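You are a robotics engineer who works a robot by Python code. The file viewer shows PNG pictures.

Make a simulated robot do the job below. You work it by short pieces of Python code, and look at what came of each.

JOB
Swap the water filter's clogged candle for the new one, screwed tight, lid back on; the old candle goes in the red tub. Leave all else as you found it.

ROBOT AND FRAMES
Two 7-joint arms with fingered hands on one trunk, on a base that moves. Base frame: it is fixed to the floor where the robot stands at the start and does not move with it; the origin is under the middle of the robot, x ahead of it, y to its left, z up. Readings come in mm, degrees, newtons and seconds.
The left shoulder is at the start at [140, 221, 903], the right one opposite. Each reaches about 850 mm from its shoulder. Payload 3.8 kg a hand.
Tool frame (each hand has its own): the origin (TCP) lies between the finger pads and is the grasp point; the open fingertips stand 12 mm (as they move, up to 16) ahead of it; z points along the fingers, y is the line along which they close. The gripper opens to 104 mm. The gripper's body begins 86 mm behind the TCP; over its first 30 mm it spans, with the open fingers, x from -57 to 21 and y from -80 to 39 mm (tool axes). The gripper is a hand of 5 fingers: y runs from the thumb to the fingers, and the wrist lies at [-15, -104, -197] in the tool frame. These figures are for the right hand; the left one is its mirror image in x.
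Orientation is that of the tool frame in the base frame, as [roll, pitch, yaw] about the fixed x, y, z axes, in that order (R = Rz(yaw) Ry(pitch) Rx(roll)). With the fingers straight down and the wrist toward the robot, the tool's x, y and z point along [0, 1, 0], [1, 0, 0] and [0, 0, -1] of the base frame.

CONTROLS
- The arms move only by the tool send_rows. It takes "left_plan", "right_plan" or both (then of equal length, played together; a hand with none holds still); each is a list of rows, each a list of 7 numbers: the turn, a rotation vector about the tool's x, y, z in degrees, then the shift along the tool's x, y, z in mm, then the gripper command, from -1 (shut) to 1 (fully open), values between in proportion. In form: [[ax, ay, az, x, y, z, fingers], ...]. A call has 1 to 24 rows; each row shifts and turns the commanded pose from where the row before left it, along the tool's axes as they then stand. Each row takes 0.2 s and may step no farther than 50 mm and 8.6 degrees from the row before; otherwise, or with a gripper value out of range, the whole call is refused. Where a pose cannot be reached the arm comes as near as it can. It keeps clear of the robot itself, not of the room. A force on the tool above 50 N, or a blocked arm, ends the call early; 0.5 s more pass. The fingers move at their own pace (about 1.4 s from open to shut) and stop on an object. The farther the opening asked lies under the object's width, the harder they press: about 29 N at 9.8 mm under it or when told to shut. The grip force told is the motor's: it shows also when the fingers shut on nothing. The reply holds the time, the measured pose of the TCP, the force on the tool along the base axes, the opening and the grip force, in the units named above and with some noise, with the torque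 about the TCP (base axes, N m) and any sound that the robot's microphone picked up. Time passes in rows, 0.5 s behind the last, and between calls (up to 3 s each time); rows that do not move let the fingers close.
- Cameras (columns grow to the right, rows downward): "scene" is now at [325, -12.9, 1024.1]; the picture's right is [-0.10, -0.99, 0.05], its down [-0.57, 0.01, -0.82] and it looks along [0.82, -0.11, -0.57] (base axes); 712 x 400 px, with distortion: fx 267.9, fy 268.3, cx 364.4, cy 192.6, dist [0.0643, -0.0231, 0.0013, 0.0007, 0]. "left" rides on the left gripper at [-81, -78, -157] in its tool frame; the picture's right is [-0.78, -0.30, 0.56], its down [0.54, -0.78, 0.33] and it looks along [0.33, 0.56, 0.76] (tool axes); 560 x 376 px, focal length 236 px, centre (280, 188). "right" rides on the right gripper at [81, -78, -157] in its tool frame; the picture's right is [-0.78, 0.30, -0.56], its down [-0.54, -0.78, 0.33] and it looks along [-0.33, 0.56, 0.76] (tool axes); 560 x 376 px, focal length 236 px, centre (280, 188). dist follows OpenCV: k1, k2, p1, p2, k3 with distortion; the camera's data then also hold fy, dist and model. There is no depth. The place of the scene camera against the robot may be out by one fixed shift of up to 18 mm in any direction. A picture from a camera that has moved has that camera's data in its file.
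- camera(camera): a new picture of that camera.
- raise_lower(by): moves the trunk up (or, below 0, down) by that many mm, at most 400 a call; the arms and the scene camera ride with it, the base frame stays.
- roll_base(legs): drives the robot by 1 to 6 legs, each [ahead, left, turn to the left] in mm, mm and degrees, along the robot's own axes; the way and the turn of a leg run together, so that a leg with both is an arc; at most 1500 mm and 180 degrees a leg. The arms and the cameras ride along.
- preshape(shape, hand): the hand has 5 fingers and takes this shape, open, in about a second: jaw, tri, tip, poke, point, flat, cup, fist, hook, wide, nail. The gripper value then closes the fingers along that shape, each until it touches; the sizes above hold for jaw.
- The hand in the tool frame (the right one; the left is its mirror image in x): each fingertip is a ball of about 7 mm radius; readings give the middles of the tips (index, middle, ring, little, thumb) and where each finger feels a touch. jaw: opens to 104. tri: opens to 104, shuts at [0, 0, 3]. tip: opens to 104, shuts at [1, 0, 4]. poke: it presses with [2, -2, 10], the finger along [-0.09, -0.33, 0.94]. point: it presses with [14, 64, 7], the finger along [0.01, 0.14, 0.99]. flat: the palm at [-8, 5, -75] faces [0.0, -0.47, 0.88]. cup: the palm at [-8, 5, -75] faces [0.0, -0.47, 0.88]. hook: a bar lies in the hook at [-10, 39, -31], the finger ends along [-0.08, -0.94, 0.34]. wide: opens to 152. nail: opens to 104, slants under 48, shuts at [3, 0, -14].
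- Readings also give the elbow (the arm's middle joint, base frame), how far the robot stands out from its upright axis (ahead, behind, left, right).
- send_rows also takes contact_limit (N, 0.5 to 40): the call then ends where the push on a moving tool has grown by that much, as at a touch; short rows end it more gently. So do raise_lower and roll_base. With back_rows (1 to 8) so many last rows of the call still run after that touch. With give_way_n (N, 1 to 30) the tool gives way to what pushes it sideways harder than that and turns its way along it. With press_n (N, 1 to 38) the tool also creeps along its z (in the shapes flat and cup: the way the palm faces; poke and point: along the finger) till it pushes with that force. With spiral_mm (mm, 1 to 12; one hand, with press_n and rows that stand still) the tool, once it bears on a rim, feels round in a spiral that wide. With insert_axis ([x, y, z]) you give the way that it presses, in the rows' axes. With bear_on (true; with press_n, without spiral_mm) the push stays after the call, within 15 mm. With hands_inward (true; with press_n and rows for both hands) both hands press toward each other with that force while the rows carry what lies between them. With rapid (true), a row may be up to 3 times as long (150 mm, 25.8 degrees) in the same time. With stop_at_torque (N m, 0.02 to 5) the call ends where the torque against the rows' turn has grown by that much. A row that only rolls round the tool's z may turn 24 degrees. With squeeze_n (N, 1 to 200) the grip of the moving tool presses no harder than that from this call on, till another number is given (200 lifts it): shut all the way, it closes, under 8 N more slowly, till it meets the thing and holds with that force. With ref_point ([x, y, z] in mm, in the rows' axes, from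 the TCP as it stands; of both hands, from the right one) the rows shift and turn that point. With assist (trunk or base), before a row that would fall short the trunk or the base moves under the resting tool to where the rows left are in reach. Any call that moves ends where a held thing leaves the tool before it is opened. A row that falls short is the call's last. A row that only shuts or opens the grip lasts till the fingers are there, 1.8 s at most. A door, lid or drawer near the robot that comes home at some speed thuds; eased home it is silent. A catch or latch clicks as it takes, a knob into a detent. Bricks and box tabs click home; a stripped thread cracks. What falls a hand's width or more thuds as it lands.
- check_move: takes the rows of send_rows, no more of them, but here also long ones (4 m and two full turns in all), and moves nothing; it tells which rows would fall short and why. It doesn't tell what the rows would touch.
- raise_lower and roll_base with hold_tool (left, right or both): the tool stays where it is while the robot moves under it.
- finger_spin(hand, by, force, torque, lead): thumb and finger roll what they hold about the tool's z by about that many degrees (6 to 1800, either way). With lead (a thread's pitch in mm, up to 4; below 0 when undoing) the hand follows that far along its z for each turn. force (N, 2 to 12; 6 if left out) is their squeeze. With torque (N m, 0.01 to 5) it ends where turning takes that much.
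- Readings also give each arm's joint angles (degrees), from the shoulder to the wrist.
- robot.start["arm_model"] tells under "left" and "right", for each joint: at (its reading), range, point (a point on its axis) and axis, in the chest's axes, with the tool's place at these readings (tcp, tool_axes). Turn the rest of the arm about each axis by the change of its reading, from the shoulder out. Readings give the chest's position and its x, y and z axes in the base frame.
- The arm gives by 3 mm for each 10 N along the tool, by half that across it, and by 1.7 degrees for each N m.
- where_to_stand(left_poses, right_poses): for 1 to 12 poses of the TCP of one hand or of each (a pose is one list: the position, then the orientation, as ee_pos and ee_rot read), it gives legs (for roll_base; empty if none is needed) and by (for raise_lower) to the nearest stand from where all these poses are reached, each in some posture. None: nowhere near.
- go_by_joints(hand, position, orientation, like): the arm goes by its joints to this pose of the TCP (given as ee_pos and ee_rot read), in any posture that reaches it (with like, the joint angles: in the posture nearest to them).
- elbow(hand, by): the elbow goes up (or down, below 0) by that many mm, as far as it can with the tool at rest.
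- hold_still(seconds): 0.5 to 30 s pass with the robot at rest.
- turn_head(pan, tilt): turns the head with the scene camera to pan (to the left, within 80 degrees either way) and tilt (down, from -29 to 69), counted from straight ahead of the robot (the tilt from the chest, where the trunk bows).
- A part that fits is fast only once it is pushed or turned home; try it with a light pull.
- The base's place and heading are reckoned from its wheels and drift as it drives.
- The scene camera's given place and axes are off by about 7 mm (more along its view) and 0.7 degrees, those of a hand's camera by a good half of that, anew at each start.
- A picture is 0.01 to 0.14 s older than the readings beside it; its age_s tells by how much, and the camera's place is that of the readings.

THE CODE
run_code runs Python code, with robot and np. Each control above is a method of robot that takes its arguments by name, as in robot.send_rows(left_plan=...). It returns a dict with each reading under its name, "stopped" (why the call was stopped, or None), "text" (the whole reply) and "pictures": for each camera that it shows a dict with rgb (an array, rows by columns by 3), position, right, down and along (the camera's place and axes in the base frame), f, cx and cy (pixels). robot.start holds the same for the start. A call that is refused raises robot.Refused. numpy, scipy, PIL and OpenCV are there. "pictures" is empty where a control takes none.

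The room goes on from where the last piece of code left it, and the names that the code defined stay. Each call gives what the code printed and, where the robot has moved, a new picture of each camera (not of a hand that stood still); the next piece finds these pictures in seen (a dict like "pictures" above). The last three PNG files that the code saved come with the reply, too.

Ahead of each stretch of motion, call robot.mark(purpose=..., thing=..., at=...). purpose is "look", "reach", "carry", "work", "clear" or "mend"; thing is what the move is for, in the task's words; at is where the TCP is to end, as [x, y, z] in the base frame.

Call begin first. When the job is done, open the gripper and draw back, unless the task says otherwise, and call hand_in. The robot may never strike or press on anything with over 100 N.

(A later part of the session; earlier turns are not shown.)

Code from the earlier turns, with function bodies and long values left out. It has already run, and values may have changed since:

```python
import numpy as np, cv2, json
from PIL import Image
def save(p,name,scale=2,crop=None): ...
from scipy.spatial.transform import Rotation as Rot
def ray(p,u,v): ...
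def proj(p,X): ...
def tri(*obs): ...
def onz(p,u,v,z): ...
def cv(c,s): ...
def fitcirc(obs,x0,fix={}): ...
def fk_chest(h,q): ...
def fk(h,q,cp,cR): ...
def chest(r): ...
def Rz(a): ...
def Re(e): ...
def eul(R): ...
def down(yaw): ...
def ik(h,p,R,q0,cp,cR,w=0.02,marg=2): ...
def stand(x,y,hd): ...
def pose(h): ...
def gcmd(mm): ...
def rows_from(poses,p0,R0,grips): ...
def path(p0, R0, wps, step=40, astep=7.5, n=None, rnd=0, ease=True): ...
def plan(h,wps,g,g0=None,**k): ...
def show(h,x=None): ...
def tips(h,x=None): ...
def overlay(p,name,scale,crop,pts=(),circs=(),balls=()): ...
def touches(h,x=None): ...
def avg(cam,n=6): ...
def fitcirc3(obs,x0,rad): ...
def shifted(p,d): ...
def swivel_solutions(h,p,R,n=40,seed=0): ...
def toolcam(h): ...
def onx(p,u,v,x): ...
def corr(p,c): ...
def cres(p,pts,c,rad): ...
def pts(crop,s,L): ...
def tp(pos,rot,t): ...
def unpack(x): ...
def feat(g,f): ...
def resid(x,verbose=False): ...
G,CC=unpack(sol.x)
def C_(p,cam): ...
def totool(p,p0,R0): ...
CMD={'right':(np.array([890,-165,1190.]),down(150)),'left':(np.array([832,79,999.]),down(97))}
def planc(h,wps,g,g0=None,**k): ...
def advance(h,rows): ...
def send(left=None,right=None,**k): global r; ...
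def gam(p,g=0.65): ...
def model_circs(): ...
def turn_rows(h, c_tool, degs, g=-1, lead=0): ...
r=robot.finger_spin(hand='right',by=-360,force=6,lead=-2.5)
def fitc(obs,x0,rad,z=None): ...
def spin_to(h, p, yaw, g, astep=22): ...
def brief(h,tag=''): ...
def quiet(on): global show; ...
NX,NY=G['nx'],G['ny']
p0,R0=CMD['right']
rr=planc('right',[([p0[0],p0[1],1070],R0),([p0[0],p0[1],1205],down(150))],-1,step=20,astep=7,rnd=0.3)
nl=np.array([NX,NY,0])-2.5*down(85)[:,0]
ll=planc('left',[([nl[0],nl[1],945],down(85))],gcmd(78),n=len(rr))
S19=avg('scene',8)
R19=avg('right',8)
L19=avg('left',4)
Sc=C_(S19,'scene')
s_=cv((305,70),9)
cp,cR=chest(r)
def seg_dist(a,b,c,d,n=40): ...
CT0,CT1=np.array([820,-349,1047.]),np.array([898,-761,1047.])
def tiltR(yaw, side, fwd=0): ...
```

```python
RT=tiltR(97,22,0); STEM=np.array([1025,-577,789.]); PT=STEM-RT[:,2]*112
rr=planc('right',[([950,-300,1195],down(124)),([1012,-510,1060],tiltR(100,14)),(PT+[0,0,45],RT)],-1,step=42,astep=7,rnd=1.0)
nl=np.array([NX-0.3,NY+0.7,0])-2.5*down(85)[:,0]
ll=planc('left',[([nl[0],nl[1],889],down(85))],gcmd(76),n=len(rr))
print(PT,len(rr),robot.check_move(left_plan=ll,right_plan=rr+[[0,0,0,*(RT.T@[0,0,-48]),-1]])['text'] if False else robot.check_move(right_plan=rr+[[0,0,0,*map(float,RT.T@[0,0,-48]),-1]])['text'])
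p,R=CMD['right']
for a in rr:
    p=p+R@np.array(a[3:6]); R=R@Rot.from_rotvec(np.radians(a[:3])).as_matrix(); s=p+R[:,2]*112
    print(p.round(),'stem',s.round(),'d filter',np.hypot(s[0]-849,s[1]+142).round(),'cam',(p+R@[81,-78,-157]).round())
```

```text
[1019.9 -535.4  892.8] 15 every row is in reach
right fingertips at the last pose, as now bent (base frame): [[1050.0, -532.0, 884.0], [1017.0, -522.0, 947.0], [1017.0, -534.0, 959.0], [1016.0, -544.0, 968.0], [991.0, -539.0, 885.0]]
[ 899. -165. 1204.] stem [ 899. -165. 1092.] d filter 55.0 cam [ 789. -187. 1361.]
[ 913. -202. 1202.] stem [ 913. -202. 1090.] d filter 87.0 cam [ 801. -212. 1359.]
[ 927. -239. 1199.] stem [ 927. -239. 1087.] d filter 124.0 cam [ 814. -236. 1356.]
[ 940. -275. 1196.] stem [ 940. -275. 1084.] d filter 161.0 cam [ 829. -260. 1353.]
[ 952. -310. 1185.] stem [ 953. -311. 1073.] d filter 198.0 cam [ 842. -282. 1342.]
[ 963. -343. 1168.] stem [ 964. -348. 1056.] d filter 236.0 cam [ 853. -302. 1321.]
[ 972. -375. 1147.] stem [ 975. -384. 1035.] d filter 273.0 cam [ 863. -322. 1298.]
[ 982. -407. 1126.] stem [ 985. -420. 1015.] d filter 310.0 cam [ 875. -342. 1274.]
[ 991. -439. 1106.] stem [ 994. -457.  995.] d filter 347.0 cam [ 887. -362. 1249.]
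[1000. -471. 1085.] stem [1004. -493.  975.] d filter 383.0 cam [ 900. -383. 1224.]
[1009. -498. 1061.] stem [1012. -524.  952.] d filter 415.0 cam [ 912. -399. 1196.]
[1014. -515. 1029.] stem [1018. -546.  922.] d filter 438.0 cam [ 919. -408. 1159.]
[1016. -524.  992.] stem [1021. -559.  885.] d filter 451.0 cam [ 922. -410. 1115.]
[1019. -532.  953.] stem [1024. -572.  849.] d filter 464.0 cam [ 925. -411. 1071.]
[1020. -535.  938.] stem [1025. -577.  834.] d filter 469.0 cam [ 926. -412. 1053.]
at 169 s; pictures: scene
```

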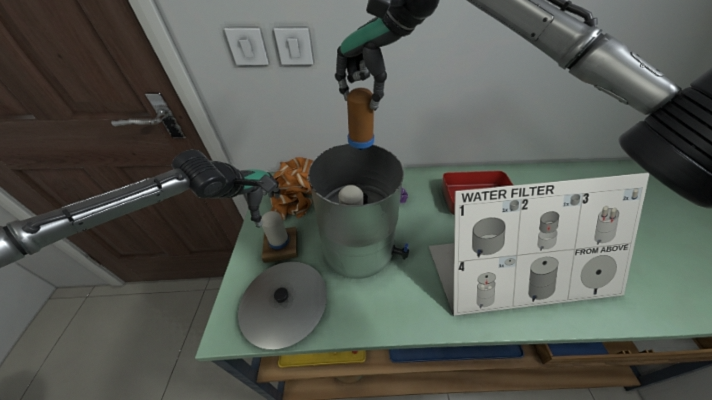

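```python
robot.mark(purpose="carry",thing="clogged candle",at=[float(a) for a in PT])
send(left=ll,right=rr);
J=fk('right',r['right_joint angles'],*chest(r))[2]; print('card clearance',seg_dist(J[3],J[5],CT0,CT1),J[3],J[5])
```

```text
t 172.6 stopped: None
  left ee_pos [834.6, 76.3, 889.9]
  left ee_rot [-179.9, 0.3, 84.9]
  left contact_force [0.6, -0.3, 0.2]
  left wrist_torque [0.0, -0.02, -0.01]
  left finger_gap 77.2
  left gripper_force 0.1
  left fingertips [[-5.9, 45.3, 3.7], [11.6, 44.2, 3.8], [28.1, 45.7, -0.4], [42.9, 46.9, -14.9], [-0.1, -46.2, 3.0]]
  left joint angles [51.0, 47.4, -75.6, 83.8, 42.1, -40.2, 38.7]
  left elbow [452.7, 234.4, 1199.2]
  * right_touch [[1.6, 24.9, 2.9], None, None, None, [1.6, -24.8, 3.2]]
  * left joints allow a turn about the tool's z of [20.0, -120.0]
  * right joints allow a turn about the tool's z of [50.0, -20.0]
t 172.6 stopped: None
  right ee_pos [1021.9, -536.4, 935.6]
  right ee_rot [-179.9, 22.0, 97.4]
  right contact_force [0.4, 0.8, -2.0]
  right wrist_torque [0.02, -0.04, 0.02]
  right finger_gap 43.4
  right gripper_force 14.0
  right fingertips [[1.0, 29.2, 3.9], [-9.4, -1.7, -58.4], [-24.3, -4.3, -65.6], [-36.6, -5.8, -71.4], [1.5, -28.8, 2.9]]
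  right joint angles [62.9, 35.5, -73.3, 43.9, 41.2, -41.9, 17.7]
  right elbow [598.0, -537.0, 1221.8]
  * right_touch [[1.6, 24.9, 2.9], None, None, None, [1.6, -24.8, 3.2]]
  * left joints allow a turn about the tool's z of [20.0, -120.0]
  * right joints allow a turn about the tool's z of [50.0, -20.0]
card clearance 93.10016795433579 [ 598.8 -539.2 1222.9] [ 909.5 -490.9 1125.4]
at 173 s; pictures: scene, right, left
```

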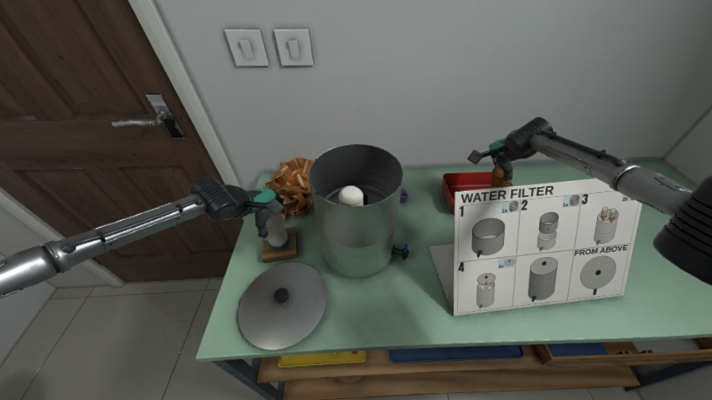

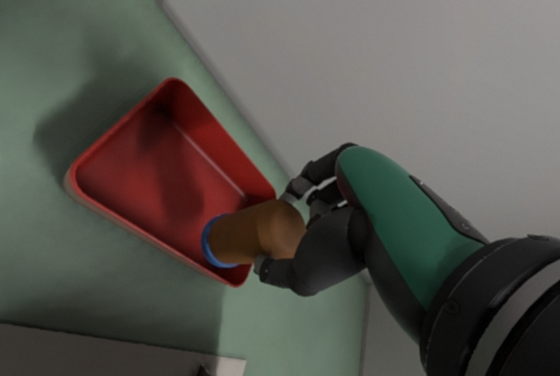

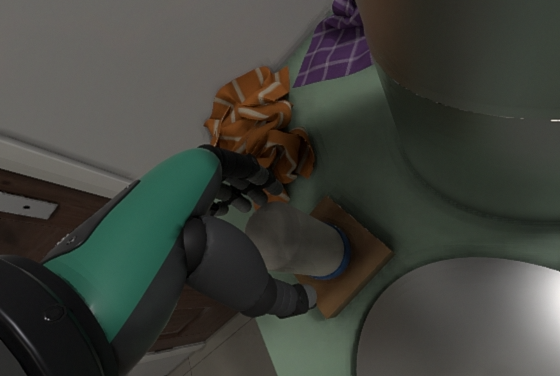

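```python
R20=avg('right',4); Rc=C_(R20,'right'); p0,R0=pose('right')
def draw(p,name,scale,crop,lines):
    im=np.asarray(p['rgb'])[crop[1]:crop[3],crop[0]:crop[2]].astype(np.uint8)
    im=np.array(Image.fromarray(im).resize((im.shape[1]*scale,im.shape[0]*scale),Image.LANCZOS))
    for L_ in lines: cv2.polylines(im,[((proj(p,np.array(L_))-crop[:2])*scale).astype(np.int32)],True,(0,255,255),1)
    Image.fromarray(im).save(name)
def ring(c,ax,rad):
    ax=ax/np.linalg.norm(ax); u=np.cross(ax,[1,0,0.]);u/=np.linalg.norm(u);v=np.cross(ax,u);t=np.linspace(0,2*np.pi,60)
    return c+rad*(np.outer(np.cos(t),u)+np.outer(np.sin(t),v))
TUB=[(1113,-406,842),(1133,-609,842),(989,-623,842),(969,-420,842)]
draw(gam(Rc),'r.png',5,(50,60,330,310),[TUB,ring(p0+R0@[1,0,76],R0[:,2],28),ring(p0+R0@[1,0,92],R0[:,2],28),ring(p0+R0@[1,0,-5],R0[:,2],25.6)])
```

```text
at 173 s; pictures: r.png
```

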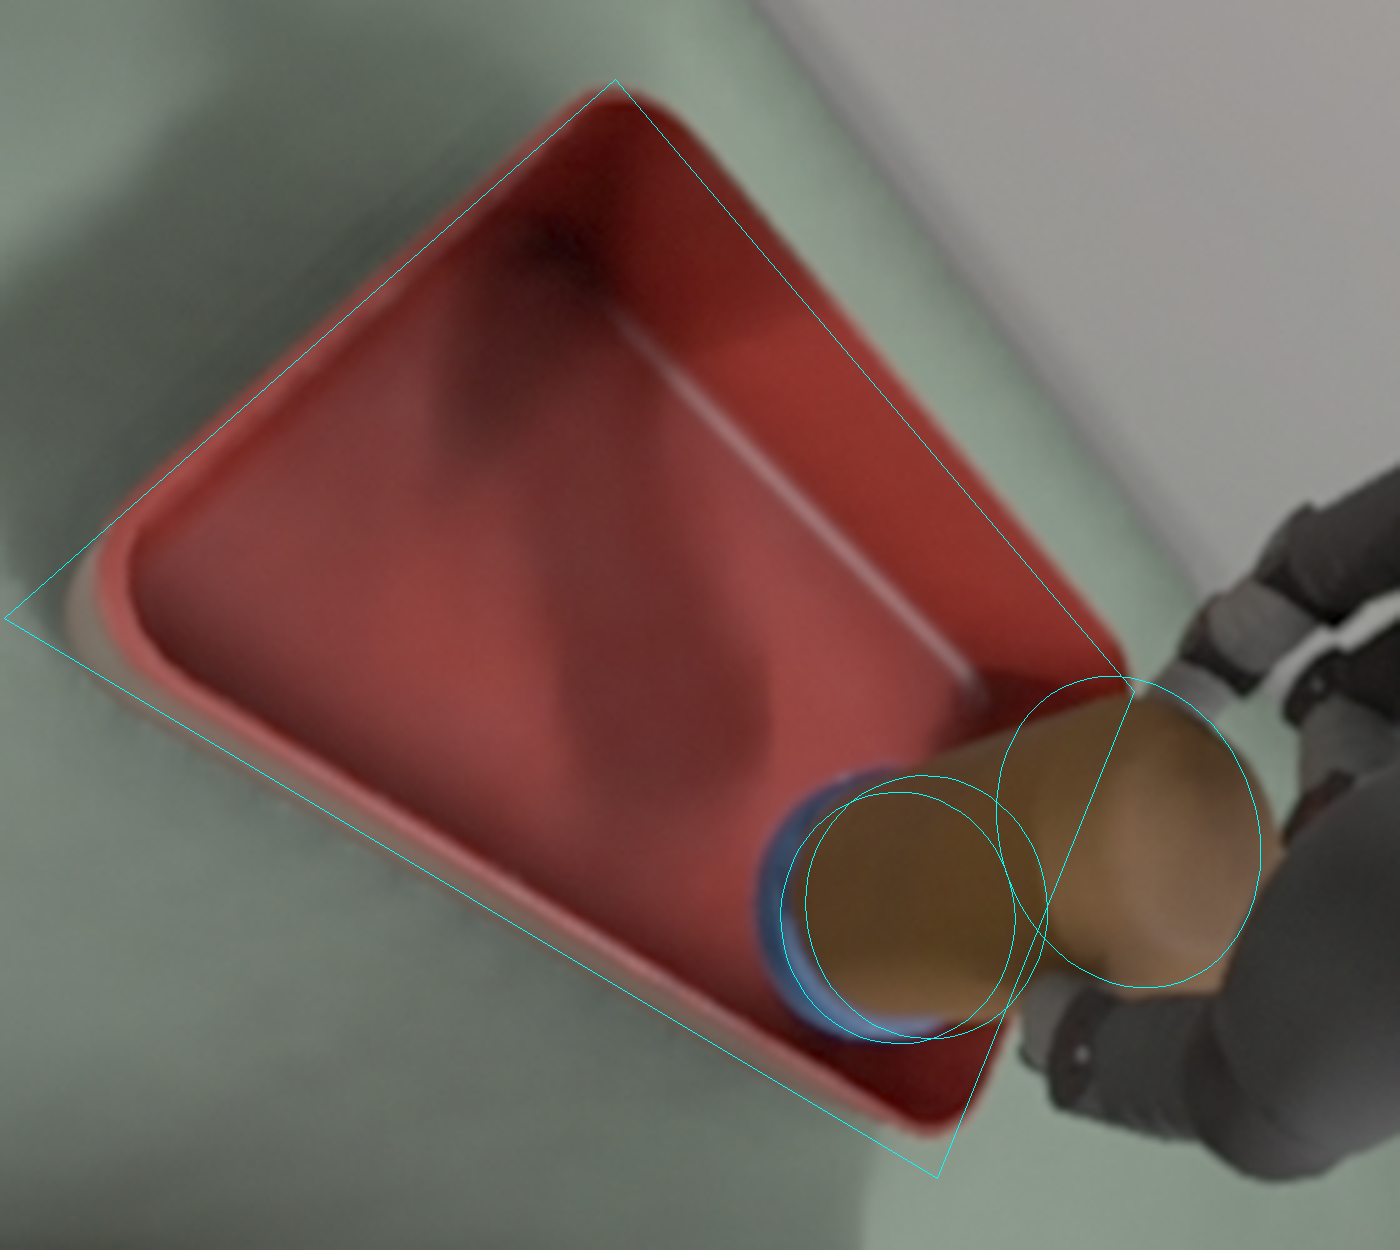

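```python
p0,R0=CMD['right']
send(right=planc('right',[([p0[0]+2,p0[1]-6,884],R0)],-1,step=6,ease=False),contact_limit=2.0)
J=fk('right',r['right_joint angles'],*chest(r))[2]; print('card clearance',seg_dist(J[3],J[5],CT0,CT1),J[3],J[5])
```

```text
t 175.2 stopped: stopped in row 10 (right hand): the force on the tool changed by as much as was asked; the commanded pose now lies on the row's line, as far along as the tool got
  right ee_pos [1021.6, -539.7, 892.5]
  right ee_rot [-179.9, 22.0, 97.4]
  right contact_force [-0.4, 1.0, 0.2]
  right wrist_torque [0.03, 0.06, 0.01]
  right finger_gap 43.4
  right gripper_force 14.2
  right fingertips [[1.0, 29.2, 3.9], [-9.4, -1.7, -58.4], [-24.3, -4.3, -65.6], [-36.6, -5.8, -71.4], [0.8, -30.4, 2.8]]
  right joint angles [60.9, 28.2, -72.4, 29.9, 42.5, -34.3, 13.4]
  right elbow [605.7, -502.6, 1205.5]
  * right_touch [[1.1, 25.1, 3.7], None, None, None, [0.3, -26.3, 3.0]]
  * right joints allow a turn about the tool's z of [30.0, 0.0]
  * stopped in row 10 (right hand) the force on the tool changed by as much as was asked; the commanded pose now lies on the row's line, as far along as the tool got
card clearance 56.270032573575655 [ 605.3 -505.1 1207.2] [ 909.9 -494.8 1082.6]
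at 175 s; pictures: scene, right
```

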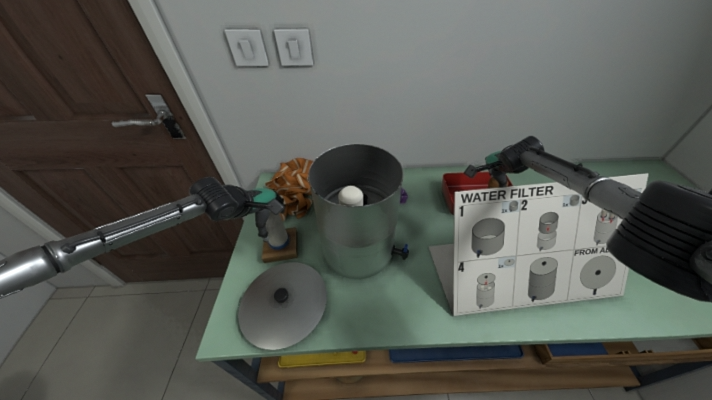

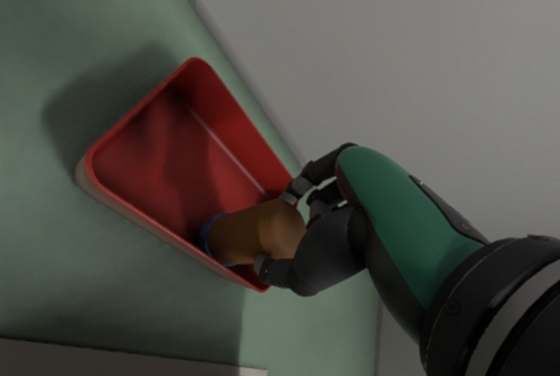

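```python
p0,R0=CMD['right']
ps=[(p0+[-2,8,-2.8],tiltR(97,20)),(p0+[-4,16,-6.2],tiltR(97,18)),(p0+[-6,24,-10.3],tiltR(97,16))]
rr=rows_from(ps,p0,R0,[-1]*3)
print(robot.check_move(right_plan=rr)['text'])
q,ep,er=ik('right',*ps[-1],r['right_joint angles'],*chest(r)); J=fk('right',q,*chest(r))[2]; print(q,seg_dist(J[3],J[5],CT0,CT1))
send(right=rr)
robot.mark(purpose="clear",thing="clogged candle",at=[float(a) for a in ps[-1][0]])
send(right=[[0,0,0,0,0,0,gcmd(66)],[0,0,0,0,0,0,gcmd(66)]],left=[[0,0,0,0,0,0,-1]]); print(touches('left')); print(r['text'][-300:])
```

```text
every row is in reach
right fingertips at the last pose, as now bent (base frame): [[1045.0, -513.0, 879.0], [1013.0, -509.0, 942.0], [1013.0, -523.0, 953.0], [1012.0, -533.0, 961.0], [985.0, -520.0, 879.0]]
[ 59.5  27.7 -70.   30.4  47.2 -33.6  11.9] 49.81584559994178
t 176.3 stopped: None
  right ee_pos [1017.1, -514.4, 885.2]
  right ee_rot [179.6, 15.9, 96.8]
  right contact_force [0.5, 0.2, 1.3]
  right wrist_torque [-0.05, -0.12, 0.07]
  right finger_gap 42.5
  right gripper_force 13.7
  right fingertips [[-0.1, 28.8, 3.9], [-9.4, -1.7, -58.4], [-24.3, -4.3, -65.6], [-36.6, -5.8, -71.4], [0.6, -30.6, 2.7]]
  right joint angles [59.2, 28.7, -69.7, 32.3, 46.2, -33.8, 13.1]
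  right elbow [601.2, -507.5, 1205.4]
  * right_touch [[-0.8, 24.9, 3.7], None, None, None, [1.6, -24.9, 2.9]]
  * right joints allow a turn about the tool's z of [40.0, 0.0]
t 178.2 stopped: None
  left ee_pos [833.9, 76.2, 888.6]
  left ee_rot [-179.9, 0.3, 84.9]
  left contact_force [-0.3, 0.3, 0.4]
  left wrist_torque [0.0, -0.01, 0.01]
  left finger_gap 38.9
  left gripper_force 26.8
  left fingertips [[-6.0, 28.8, 3.7], [11.8, 28.9, 3.8], [28.2, 22.8, 1.2], [43.5, 23.7, -11.2], [0.0, -28.4, 3.7]]
  left joint angles [51.0, 47.4, -75.6, 83.8, 42.1, -40.2, 38.7]
  left elbow [453.1, 234.6, 1201.1]
  * left_mean force [-0.02, 0.06, -0.1]
  * left_touch [[-5.2, 25.9, 3.9], [10.7, 23.5, 4.2], None, None, [1.1, -24.5, 3.4]]
  * right_mean force [0.04, 0.13, 0.42]
  * left joints allow a turn about the tool's z of [20.0, -120.0]
  * right joints allow a turn about the tool's z of [40.0, 0.0]
t 178.2 stopped: None
  right ee_pos [1015.3, -516.8, 883.7]
  right ee_rot [179.6, 15.9, 96.9]
  right contact_force [-0.7, 0.3, -0.5]
  right wrist_torque [0.01, 0.0, 0.0]
  right finger_gap 67.6
  right gripper_force 0.0
  right fingertips [[-0.9, 39.5, 4.0], [-9.1, -4.4, -47.1], [-24.7, -6.9, -55.8], [-35.4, -8.8, -64.0], [-0.2, -42.1, 3.5]]
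  right joint angles [59.1, 28.7, -69.7, 32.3, 46.4, -33.9, 13.0]
  right elbow [602.8, -508.6, 1201.2]
  * left_mean force [-0.02, 0.06, -0.1]
  * left_touch [[-5.2, 25.9, 3.9], [10.7, 23.5, 4.2], None, None, [1.1, -24.5, 3.4]]
  * right_mean force [0.04, 0.13, 0.42]
  * left joints allow a turn about the tool's z of [20.0, -120.0]
  * right joints allow a turn about the tool's z of [40.0, 0.0]
[[859.2  68.7 884.7]
 [858.2  84.7 884.3]
 [809.6  79.5 885.2]]
z of: [40.0, 0.0]
trunk travel left (down, up): [-403.0, 53.0]
robot x, y, heading: [318.9, -203.5, 6.8]
stands out: [714.0, 362.0, 489.0, 436.0]
chest position: [289.0, -205.7, 1333.2]
chest axes: [[0.9931, 0.1169, -0.0087], [-0.1169, 0.9931, 0.0], [0.0086, 0.001, 1.0]]
head pan, tilt: [-3.0, 44.9]
at 178 s; pictures: scene, right, left
```

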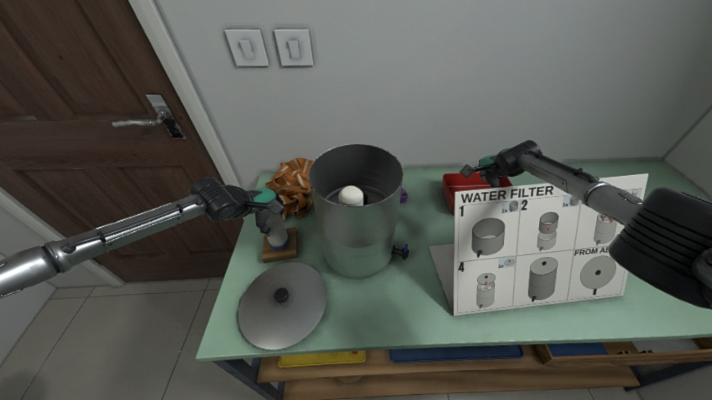

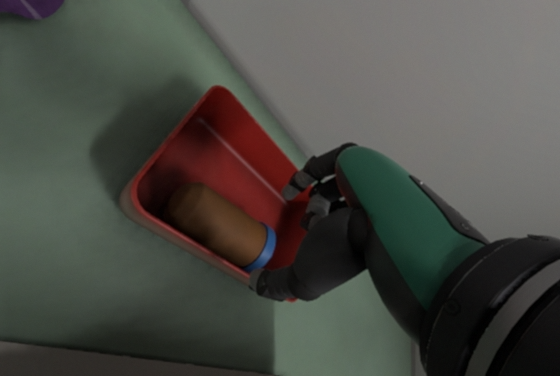

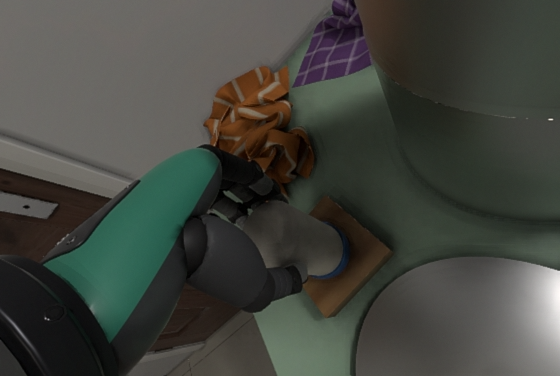

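```python
CL=np.array([2.9,0.8,0.])   # candle axis in the left tool frame
SOCK=np.array([891.3,-151.2,945.])
pl,Rl=CMD['left']; pr,Rr_=CMD['right']
YI=138
tl=SOCK-down(YI)@CL; tl[2]=1195
ll=planc('left',[([pl[0],pl[1],925],Rl),([pl[0]+2,pl[1]-5,1198],down(108)),(tl,down(YI))],-1,step=38,astep=6,rnd=0.9)
ll=[[0,0,0,0,0,-5,-1]]+ll[:]
# redo so that the first short row is part of the path
p1=pl+Rl@[0,0,-5]
ps=[(p1,Rl)]+path(p1,Rl,[([pl[0],pl[1],930],Rl),([pl[0]+2,pl[1]-2,1200],down(106)),(tl,down(YI))],step=38,astep=6,rnd=0.8)
ll=rows_from(ps,pl,Rl,[-1]*len(ps))
for p,R in ps:
    s=p+R@(CL+[0,0,102]); print(p.round(),'stem z',s[2].round(),'d filter',np.hypot(s[0]-849,s[1]+142).round(),'cam',(p+R@[-81,-78,-157]).round())
rr=planc('right',[(pr+[-8,5,90],tiltR(97,12)),([940,-470,1170],down(122))],gcmd(66),step=30,astep=6,rnd=1)
print(len(ll),len(rr)); print(robot.check_move(left_plan=ll)['text']); print(robot.check_move(right_plan=rr)['text'])
```

```text
[836.  77. 894.] stem z 792.0 d filter 222.0 cam [ 751.    3. 1051.]
[836.  77. 909.] stem z 807.0 d filter 222.0 cam [ 751.    3. 1066.]
[836.  77. 945.] stem z 843.0 d filter 222.0 cam [ 753.    1. 1102.]
[836.  77. 982.] stem z 880.0 d filter 222.0 cam [ 757.   -3. 1139.]
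[ 836.   76. 1018.] stem z 916.0 d filter 222.0 cam [ 761.   -7. 1175.]
[ 837.   76. 1055.] stem z 953.0 d filter 221.0 cam [ 765.  -11. 1212.]
[ 837.   76. 1092.] stem z 990.0 d filter 221.0 cam [ 770.  -15. 1249.]
[ 837.   75. 1128.] stem z 1026.0 d filter 221.0 cam [ 775.  -18. 1285.]
[ 837.   75. 1165.] stem z 1063.0 d filter 221.0 cam [ 780.  -22. 1322.]
[ 840.   66. 1192.] stem z 1090.0 d filter 211.0 cam [ 787.  -33. 1349.]
[ 846.   38. 1199.] stem z 1097.0 d filter 183.0 cam [ 803.  -65. 1356.]
[ 855.    3. 1198.] stem z 1096.0 d filter 148.0 cam [ 821. -104. 1355.]
[ 864.  -33. 1198.] stem z 1096.0 d filter 113.0 cam [ 839. -143. 1355.]
[ 872.  -68. 1197.] stem z 1095.0 d filter 80.0 cam [ 857. -180. 1354.]
[ 881. -104. 1196.] stem z 1094.0 d filter 51.0 cam [ 875. -216. 1353.]
[ 889. -140. 1195.] stem z 1093.0 d filter 39.0 cam [ 894. -252. 1352.]
[ 893. -154. 1195.] stem z 1093.0 d filter 43.0 cam [ 901. -266. 1352.]
17 12
every row is in reach
left fingertips at the last pose, as now bent (base frame): [[916.0, -136.0, 1192.0], [903.0, -124.0, 1192.0], [886.0, -118.0, 1196.0], [876.0, -107.0, 1208.0], [873.0, -175.0, 1193.0]]
every row is in reach
right fingertips at the last pose, as now bent (base frame): [[974.0, -450.0, 1167.0], [941.0, -481.0, 1218.0], [947.0, -497.0, 1227.0], [951.0, -507.0, 1233.0], [905.0, -494.0, 1167.0]]
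at 178 s; pictures: scene
```

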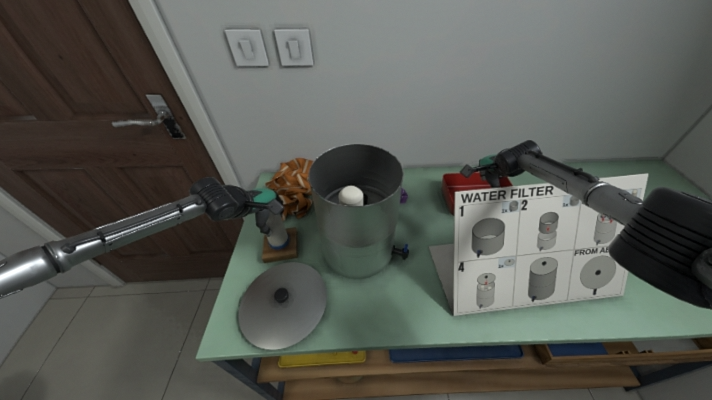

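```python
robot.mark(purpose="carry",thing="new candle",at=[float(a) for a in tl])
ps1=[(pl+[0,0,d],Rl) for d in (4,12,24,38,50)]
send(left=rows_from(ps1,pl,Rl,[-1]*5),right=rr[:5]);
```

```text
t 179.9 stopped: None
  left ee_pos [835.1, 78.1, 940.2]
  left ee_rot [-179.9, 0.3, 84.9]
  left contact_force [0.0, 0.2, -2.6]
  left wrist_torque [-0.02, -0.03, -0.01]
  left finger_gap 36.1
  left gripper_force 29.0
  left fingertips [[-6.4, 28.2, 4.4], [11.9, 27.9, 4.0], [27.2, 20.0, 0.1], [42.6, 23.1, -11.9], [0.0, -28.4, 3.7]]
  left joint angles [53.9, 51.0, -73.4, 90.5, 45.5, -46.0, 37.6]
  left elbow [447.5, 248.0, 1217.3]
  * left_touch [[-5.2, 25.0, 4.0], [11.5, 24.1, 4.7], None, None, [1.2, -24.9, 2.6]]
  * left joints allow a turn about the tool's z of [90.0, -130.0]
  * right joints allow a turn about the tool's z of [80.0, -40.0]
t 179.9 stopped: None
  right ee_pos [996.7, -506.3, 1004.2]
  right ee_rot [-180.0, 10.0, 100.9]
  right contact_force [-0.2, 0.0, -0.2]
  right wrist_torque [0.02, 0.01, 0.02]
  right finger_gap 67.6
  right gripper_force 0.1
  right fingertips [[-0.9, 39.5, 4.0], [-9.1, -4.4, -47.1], [-24.7, -6.9, -55.8], [-35.3, -7.5, -61.7], [-0.2, -42.1, 3.5]]
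  right joint angles [62.6, 47.0, -65.8, 63.4, 54.3, -49.8, 13.0]
  right elbow [574.6, -592.7, 1242.1]
  * left_touch [[-5.2, 25.0, 4.0], [11.5, 24.1, 4.7], None, None, [1.2, -24.9, 2.6]]
  * left joints allow a turn about the tool's z of [90.0, -130.0]
  * right joints allow a turn about the tool's z of [80.0, -40.0]
at 180 s; pictures: scene, right, left
```

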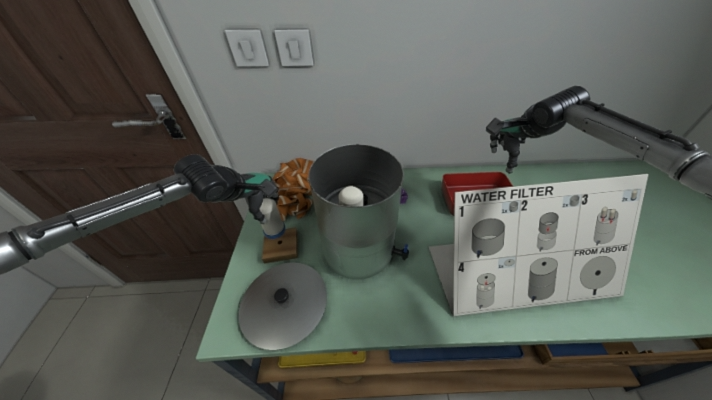

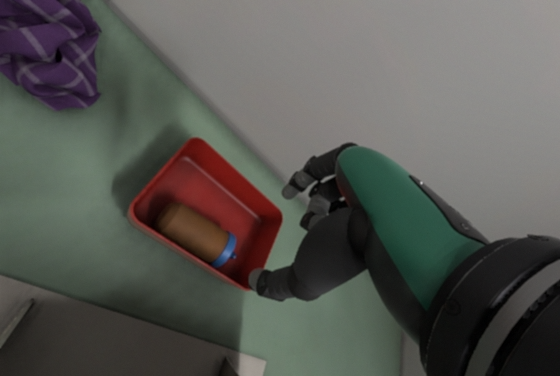

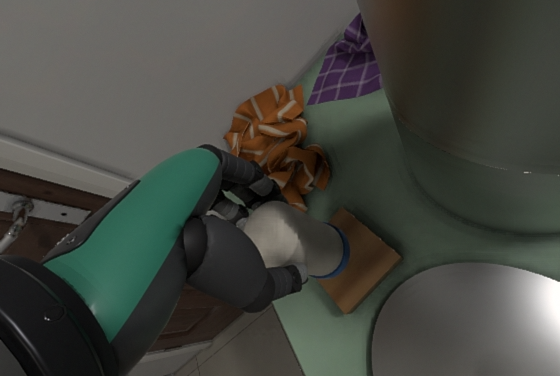

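```python
pl,Rl=CMD['left']
ll=planc('left',[([pl[0]+2,pl[1]-2,1202],down(106)),(tl,down(YI))],-1,step=38,astep=6,rnd=0.8)
send(left=ll,right=rr[5:]);
S21=avg('scene',8); L21=avg('left',8); r21=r
def candle_lines(h,c,ztip):
    p0,R0=pose(h); a=R0[:,2]; f=lambda z:p0+R0@[c[0],c[1],z]
    return [ring(f(ztip-116.3),a,25.6),ring(f(ztip-35.4),a,28),ring(f(ztip-19.6),a,28),ring(f(ztip),a,6)]
up=np.array([0,0,1.])
draw(gam(C_(L21,'left'),0.5),'l.png',6,(230,170,460,340),candle_lines('left',CL,102)+[ring(SOCK,up,14),ring(SOCK,up,7),ring(np.array([801.3,-135.1,1041.5]),up,25.6)])
draw(gam(C_(S21,'scene'),0.55),'s.png',9,(305,70,415,215),candle_lines('left',CL,102)+[ring(SOCK,up,14)])
```

```text
t 183.3 stopped: None
  left ee_pos [895.2, -153.9, 1193.8]
  left ee_rot [-179.6, -0.2, 137.9]
  left contact_force [0.2, -0.4, -1.8]
  left wrist_torque [0.0, -0.03, 0.01]
  left finger_gap 36.1
  left gripper_force 28.5
  left fingertips [[-6.4, 28.2, 4.4], [11.9, 27.4, 4.2], [27.2, 20.0, 0.1], [42.6, 23.1, -11.9], [0.0, -28.4, 3.7]]
  left joint angles [88.2, -1.2, -74.6, 59.7, 42.5, -106.2, 91.2]
  left elbow [593.7, 19.5, 1331.1]
  * left_touch [[-4.3, 24.9, 3.5], [10.7, 23.9, 4.5], None, None, [0.7, -25.0, 2.9]]
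  * left joints allow a turn about the tool's z of [140.0, -30.0]
  * right joints allow a turn about the tool's z of [140.0, -50.0]
t 183.3 stopped: None
  right ee_pos [941.7, -471.4, 1170.7]
  right ee_rot [179.7, 0.2, 121.8]
  right contact_force [-0.5, -0.5, 0.8]
  right wrist_torque [-0.01, -0.01, -0.02]
  right finger_gap 67.6
  right gripper_force 0.1
  right fingertips [[-0.9, 39.5, 4.0], [-9.1, -4.4, -47.1], [-24.7, -6.9, -55.8], [-35.3, -7.5, -61.7], [-0.2, -42.1, 3.5]]
  right joint angles [71.1, 58.0, -55.9, 78.3, 82.3, -67.9, -10.1]
  right elbow [555.3, -636.6, 1289.0]
  * left_touch [[-4.3, 24.9, 3.5], [10.7, 23.9, 4.5], None, None, [0.7, -25.0, 2.9]]
  * left joints allow a turn about the tool's z of [140.0, -30.0]
  * right joints allow a turn about the tool's z of [140.0, -50.0]
at 183 s; pictures: scene, right, left, l.png, s.png
```

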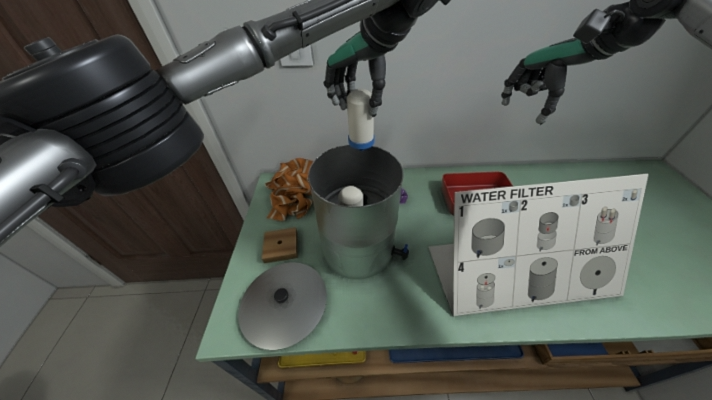

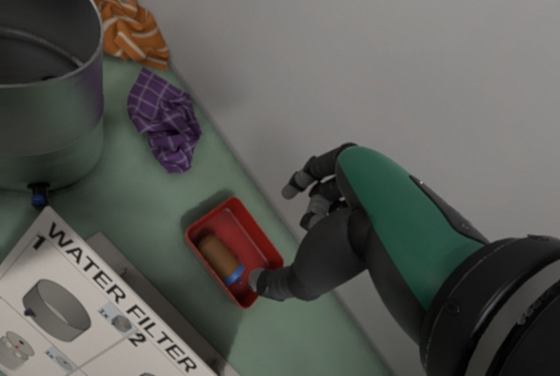

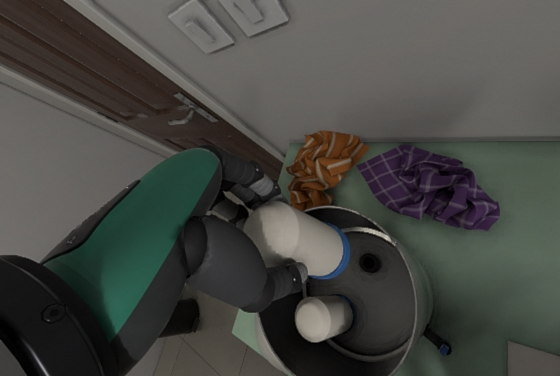

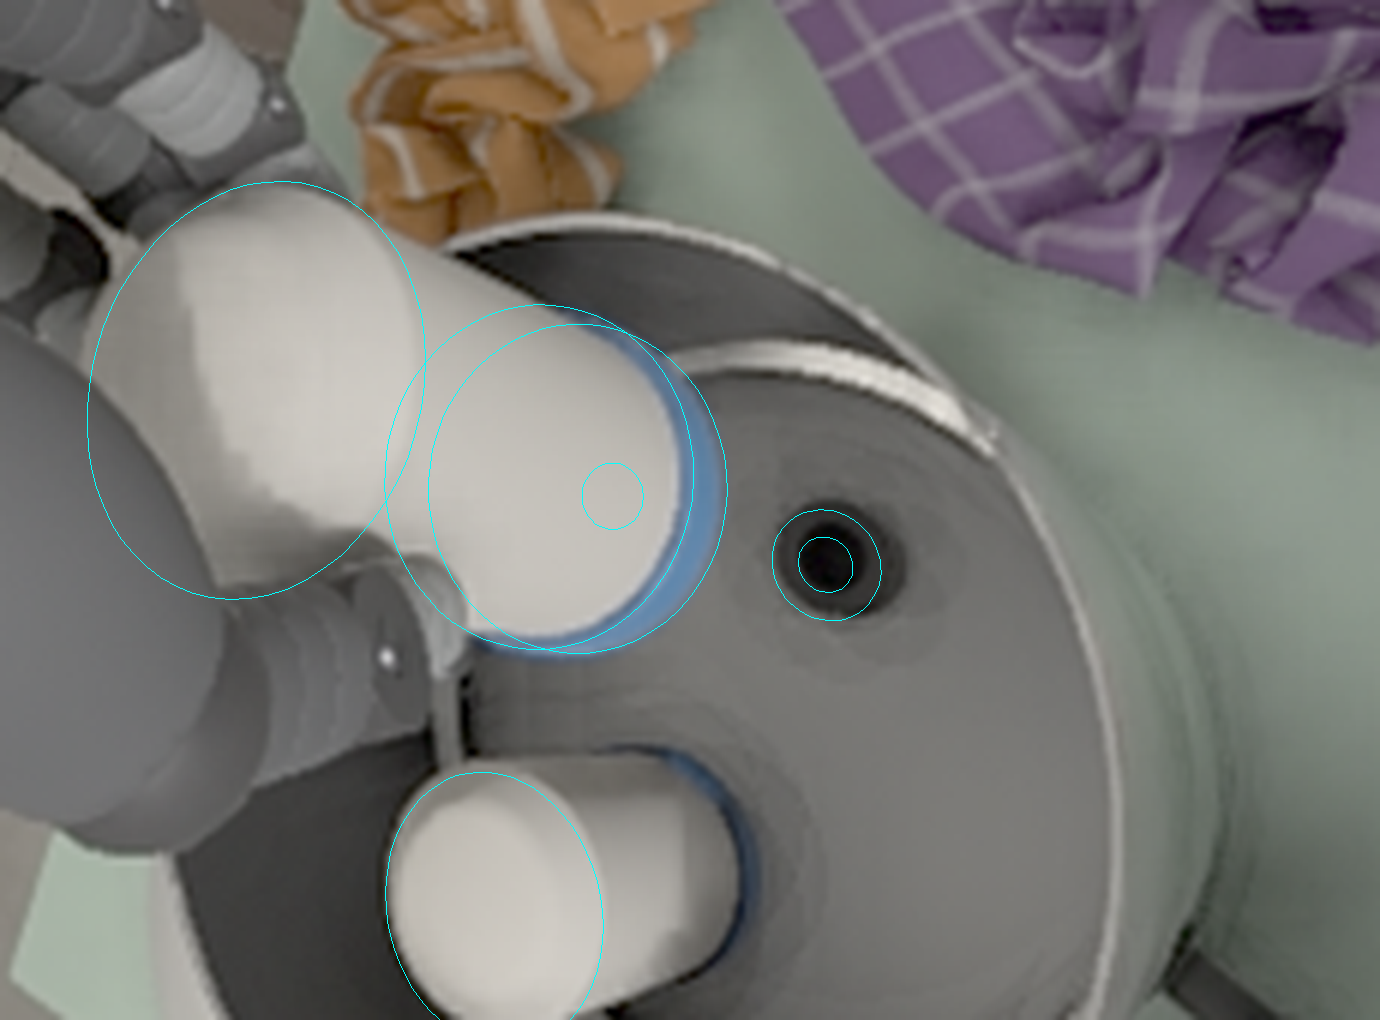

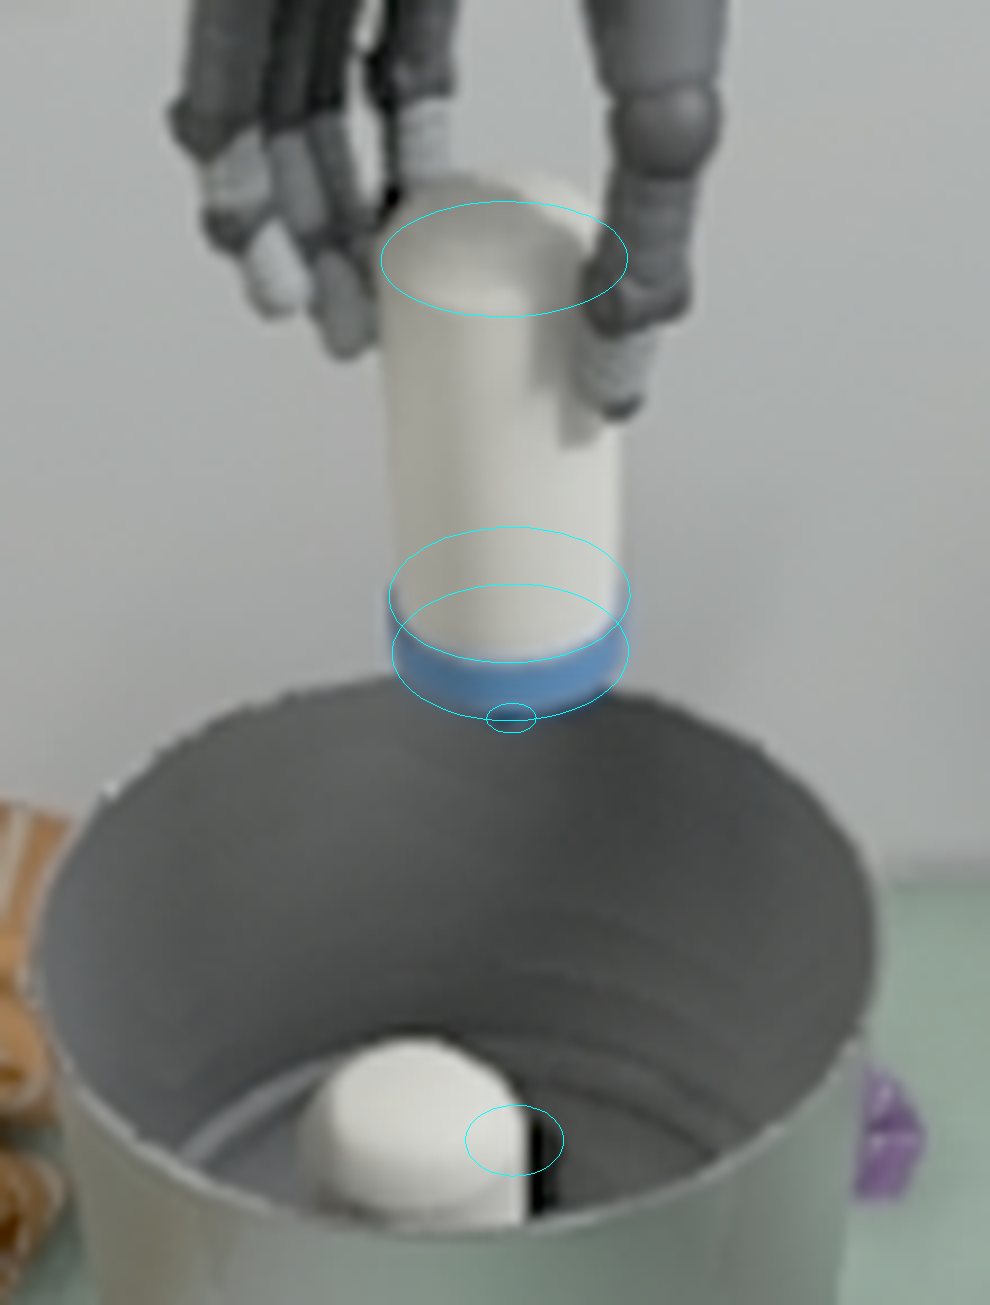

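```python
print([onz(C_(L21,'left'),*pts((230,170),6,[a])[0],945) for a in [(829,560),(833,556)]])
SOCK=np.array([892.8,-151.4,945.])
hs=robot.camera(camera='left'); print(hs['left_ee_pos'],hs['left_ee_rot'])
tl=SOCK-down(YI)@CL; tl[2]=1062
print(tl,CMD['left'][0])
robot.mark(purpose="carry",thing="new candle",at=[float(tl[0]),float(tl[1]),1034.])
send(left=planc('left',[(tl,down(YI))],-1,step=26));
L22=avg('left',6); S22=avg('scene',6)
p0,R0=pose('left'); print('stem tip',p0+R0@(CL+[0,0,102]))
draw(gam(C_(L22,'left'),0.5),'l.png',6,(230,170,460,376),candle_lines('left',CL,102)+[ring(SOCK,up,14),ring(np.array([801.3,-135.1,1041.5]),up,25.6)])
draw(gam(C_(S22,'scene'),0.55),'s.png',9,(305,110,415,215),candle_lines('left',CL,102)+[ring(SOCK,up,14)])
```

```text
[array([ 892.8, -151.7,  945. ]), array([ 894.2, -152.3,  945. ])]
Traceback (most recent call last):
  File "code65", line 4, in <module>
    hs=robot.camera(camera='left'); print(hs['left_ee_pos'],hs['left_ee_rot'])
                                          ~~^^^^^^^^^^^^^^^
KeyError: 'left_ee_pos'
at 183 s; pictures: none, as the robot has not moved
```

```python
SOCK=np.array([893.0,-151.6,945.])
tl=SOCK-down(YI)@CL; tl[2]=1062
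print(tl,CMD['left'][0])
tlc=tl+[-0.8,0,0]
robot.mark(purpose="carry",thing="new candle",at=[float(tl[0]),float(tl[1]),1034.])
send(left=planc('left',[(tlc,down(YI))],-1,step=26));
L22=avg('left',6); S22=avg('scene',6)
p0,R0=pose('left'); print('stem tip',p0+R0@(CL+[0,0,102]))
draw(gam(C_(L22,'left'),0.5),'l.png',6,(230,170,460,376),candle_lines('left',CL,102)+[ring(SOCK,up,14),ring(np.array([801.3,-135.1,1041.5]),up,25.6)])
draw(gam(C_(S22,'scene'),0.55),'s.png',9,(305,110,415,215),candle_lines('left',CL,102)+[ring(SOCK,up,14)])
```

```text
[ 894.6 -154.1 1062. ] [ 892.9 -153.7 1195. ]
t 185.2 stopped: None
  left ee_pos [893.5, -153.8, 1062.4]
  left ee_rot [-179.9, 0.0, 137.8]
  left contact_force [-0.3, 0.5, -1.9]
  left wrist_torque [0.0, -0.01, -0.01]
  left finger_gap 35.7
  left gripper_force 28.6
  left fingertips [[-6.4, 28.2, 4.4], [11.9, 27.4, 4.2], [28.1, 20.7, -0.3], [42.6, 23.1, -11.9], [2.0, -29.1, 2.6]]
  left joint angles [76.1, -0.6, -80.9, 59.6, 36.4, -96.4, 97.8]
  left elbow [590.0, 18.8, 1266.2]
  * left_touch [[-3.4, 25.5, 4.1], [10.6, 23.4, 3.0], None, None, [1.1, -25.5, 3.4]]
  * left joints allow a turn about the tool's z of [140.0, -30.0]
stem tip [ 891.8 -151.4  960.4]
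at 185 s; pictures: scene, left, l.png, s.png
```

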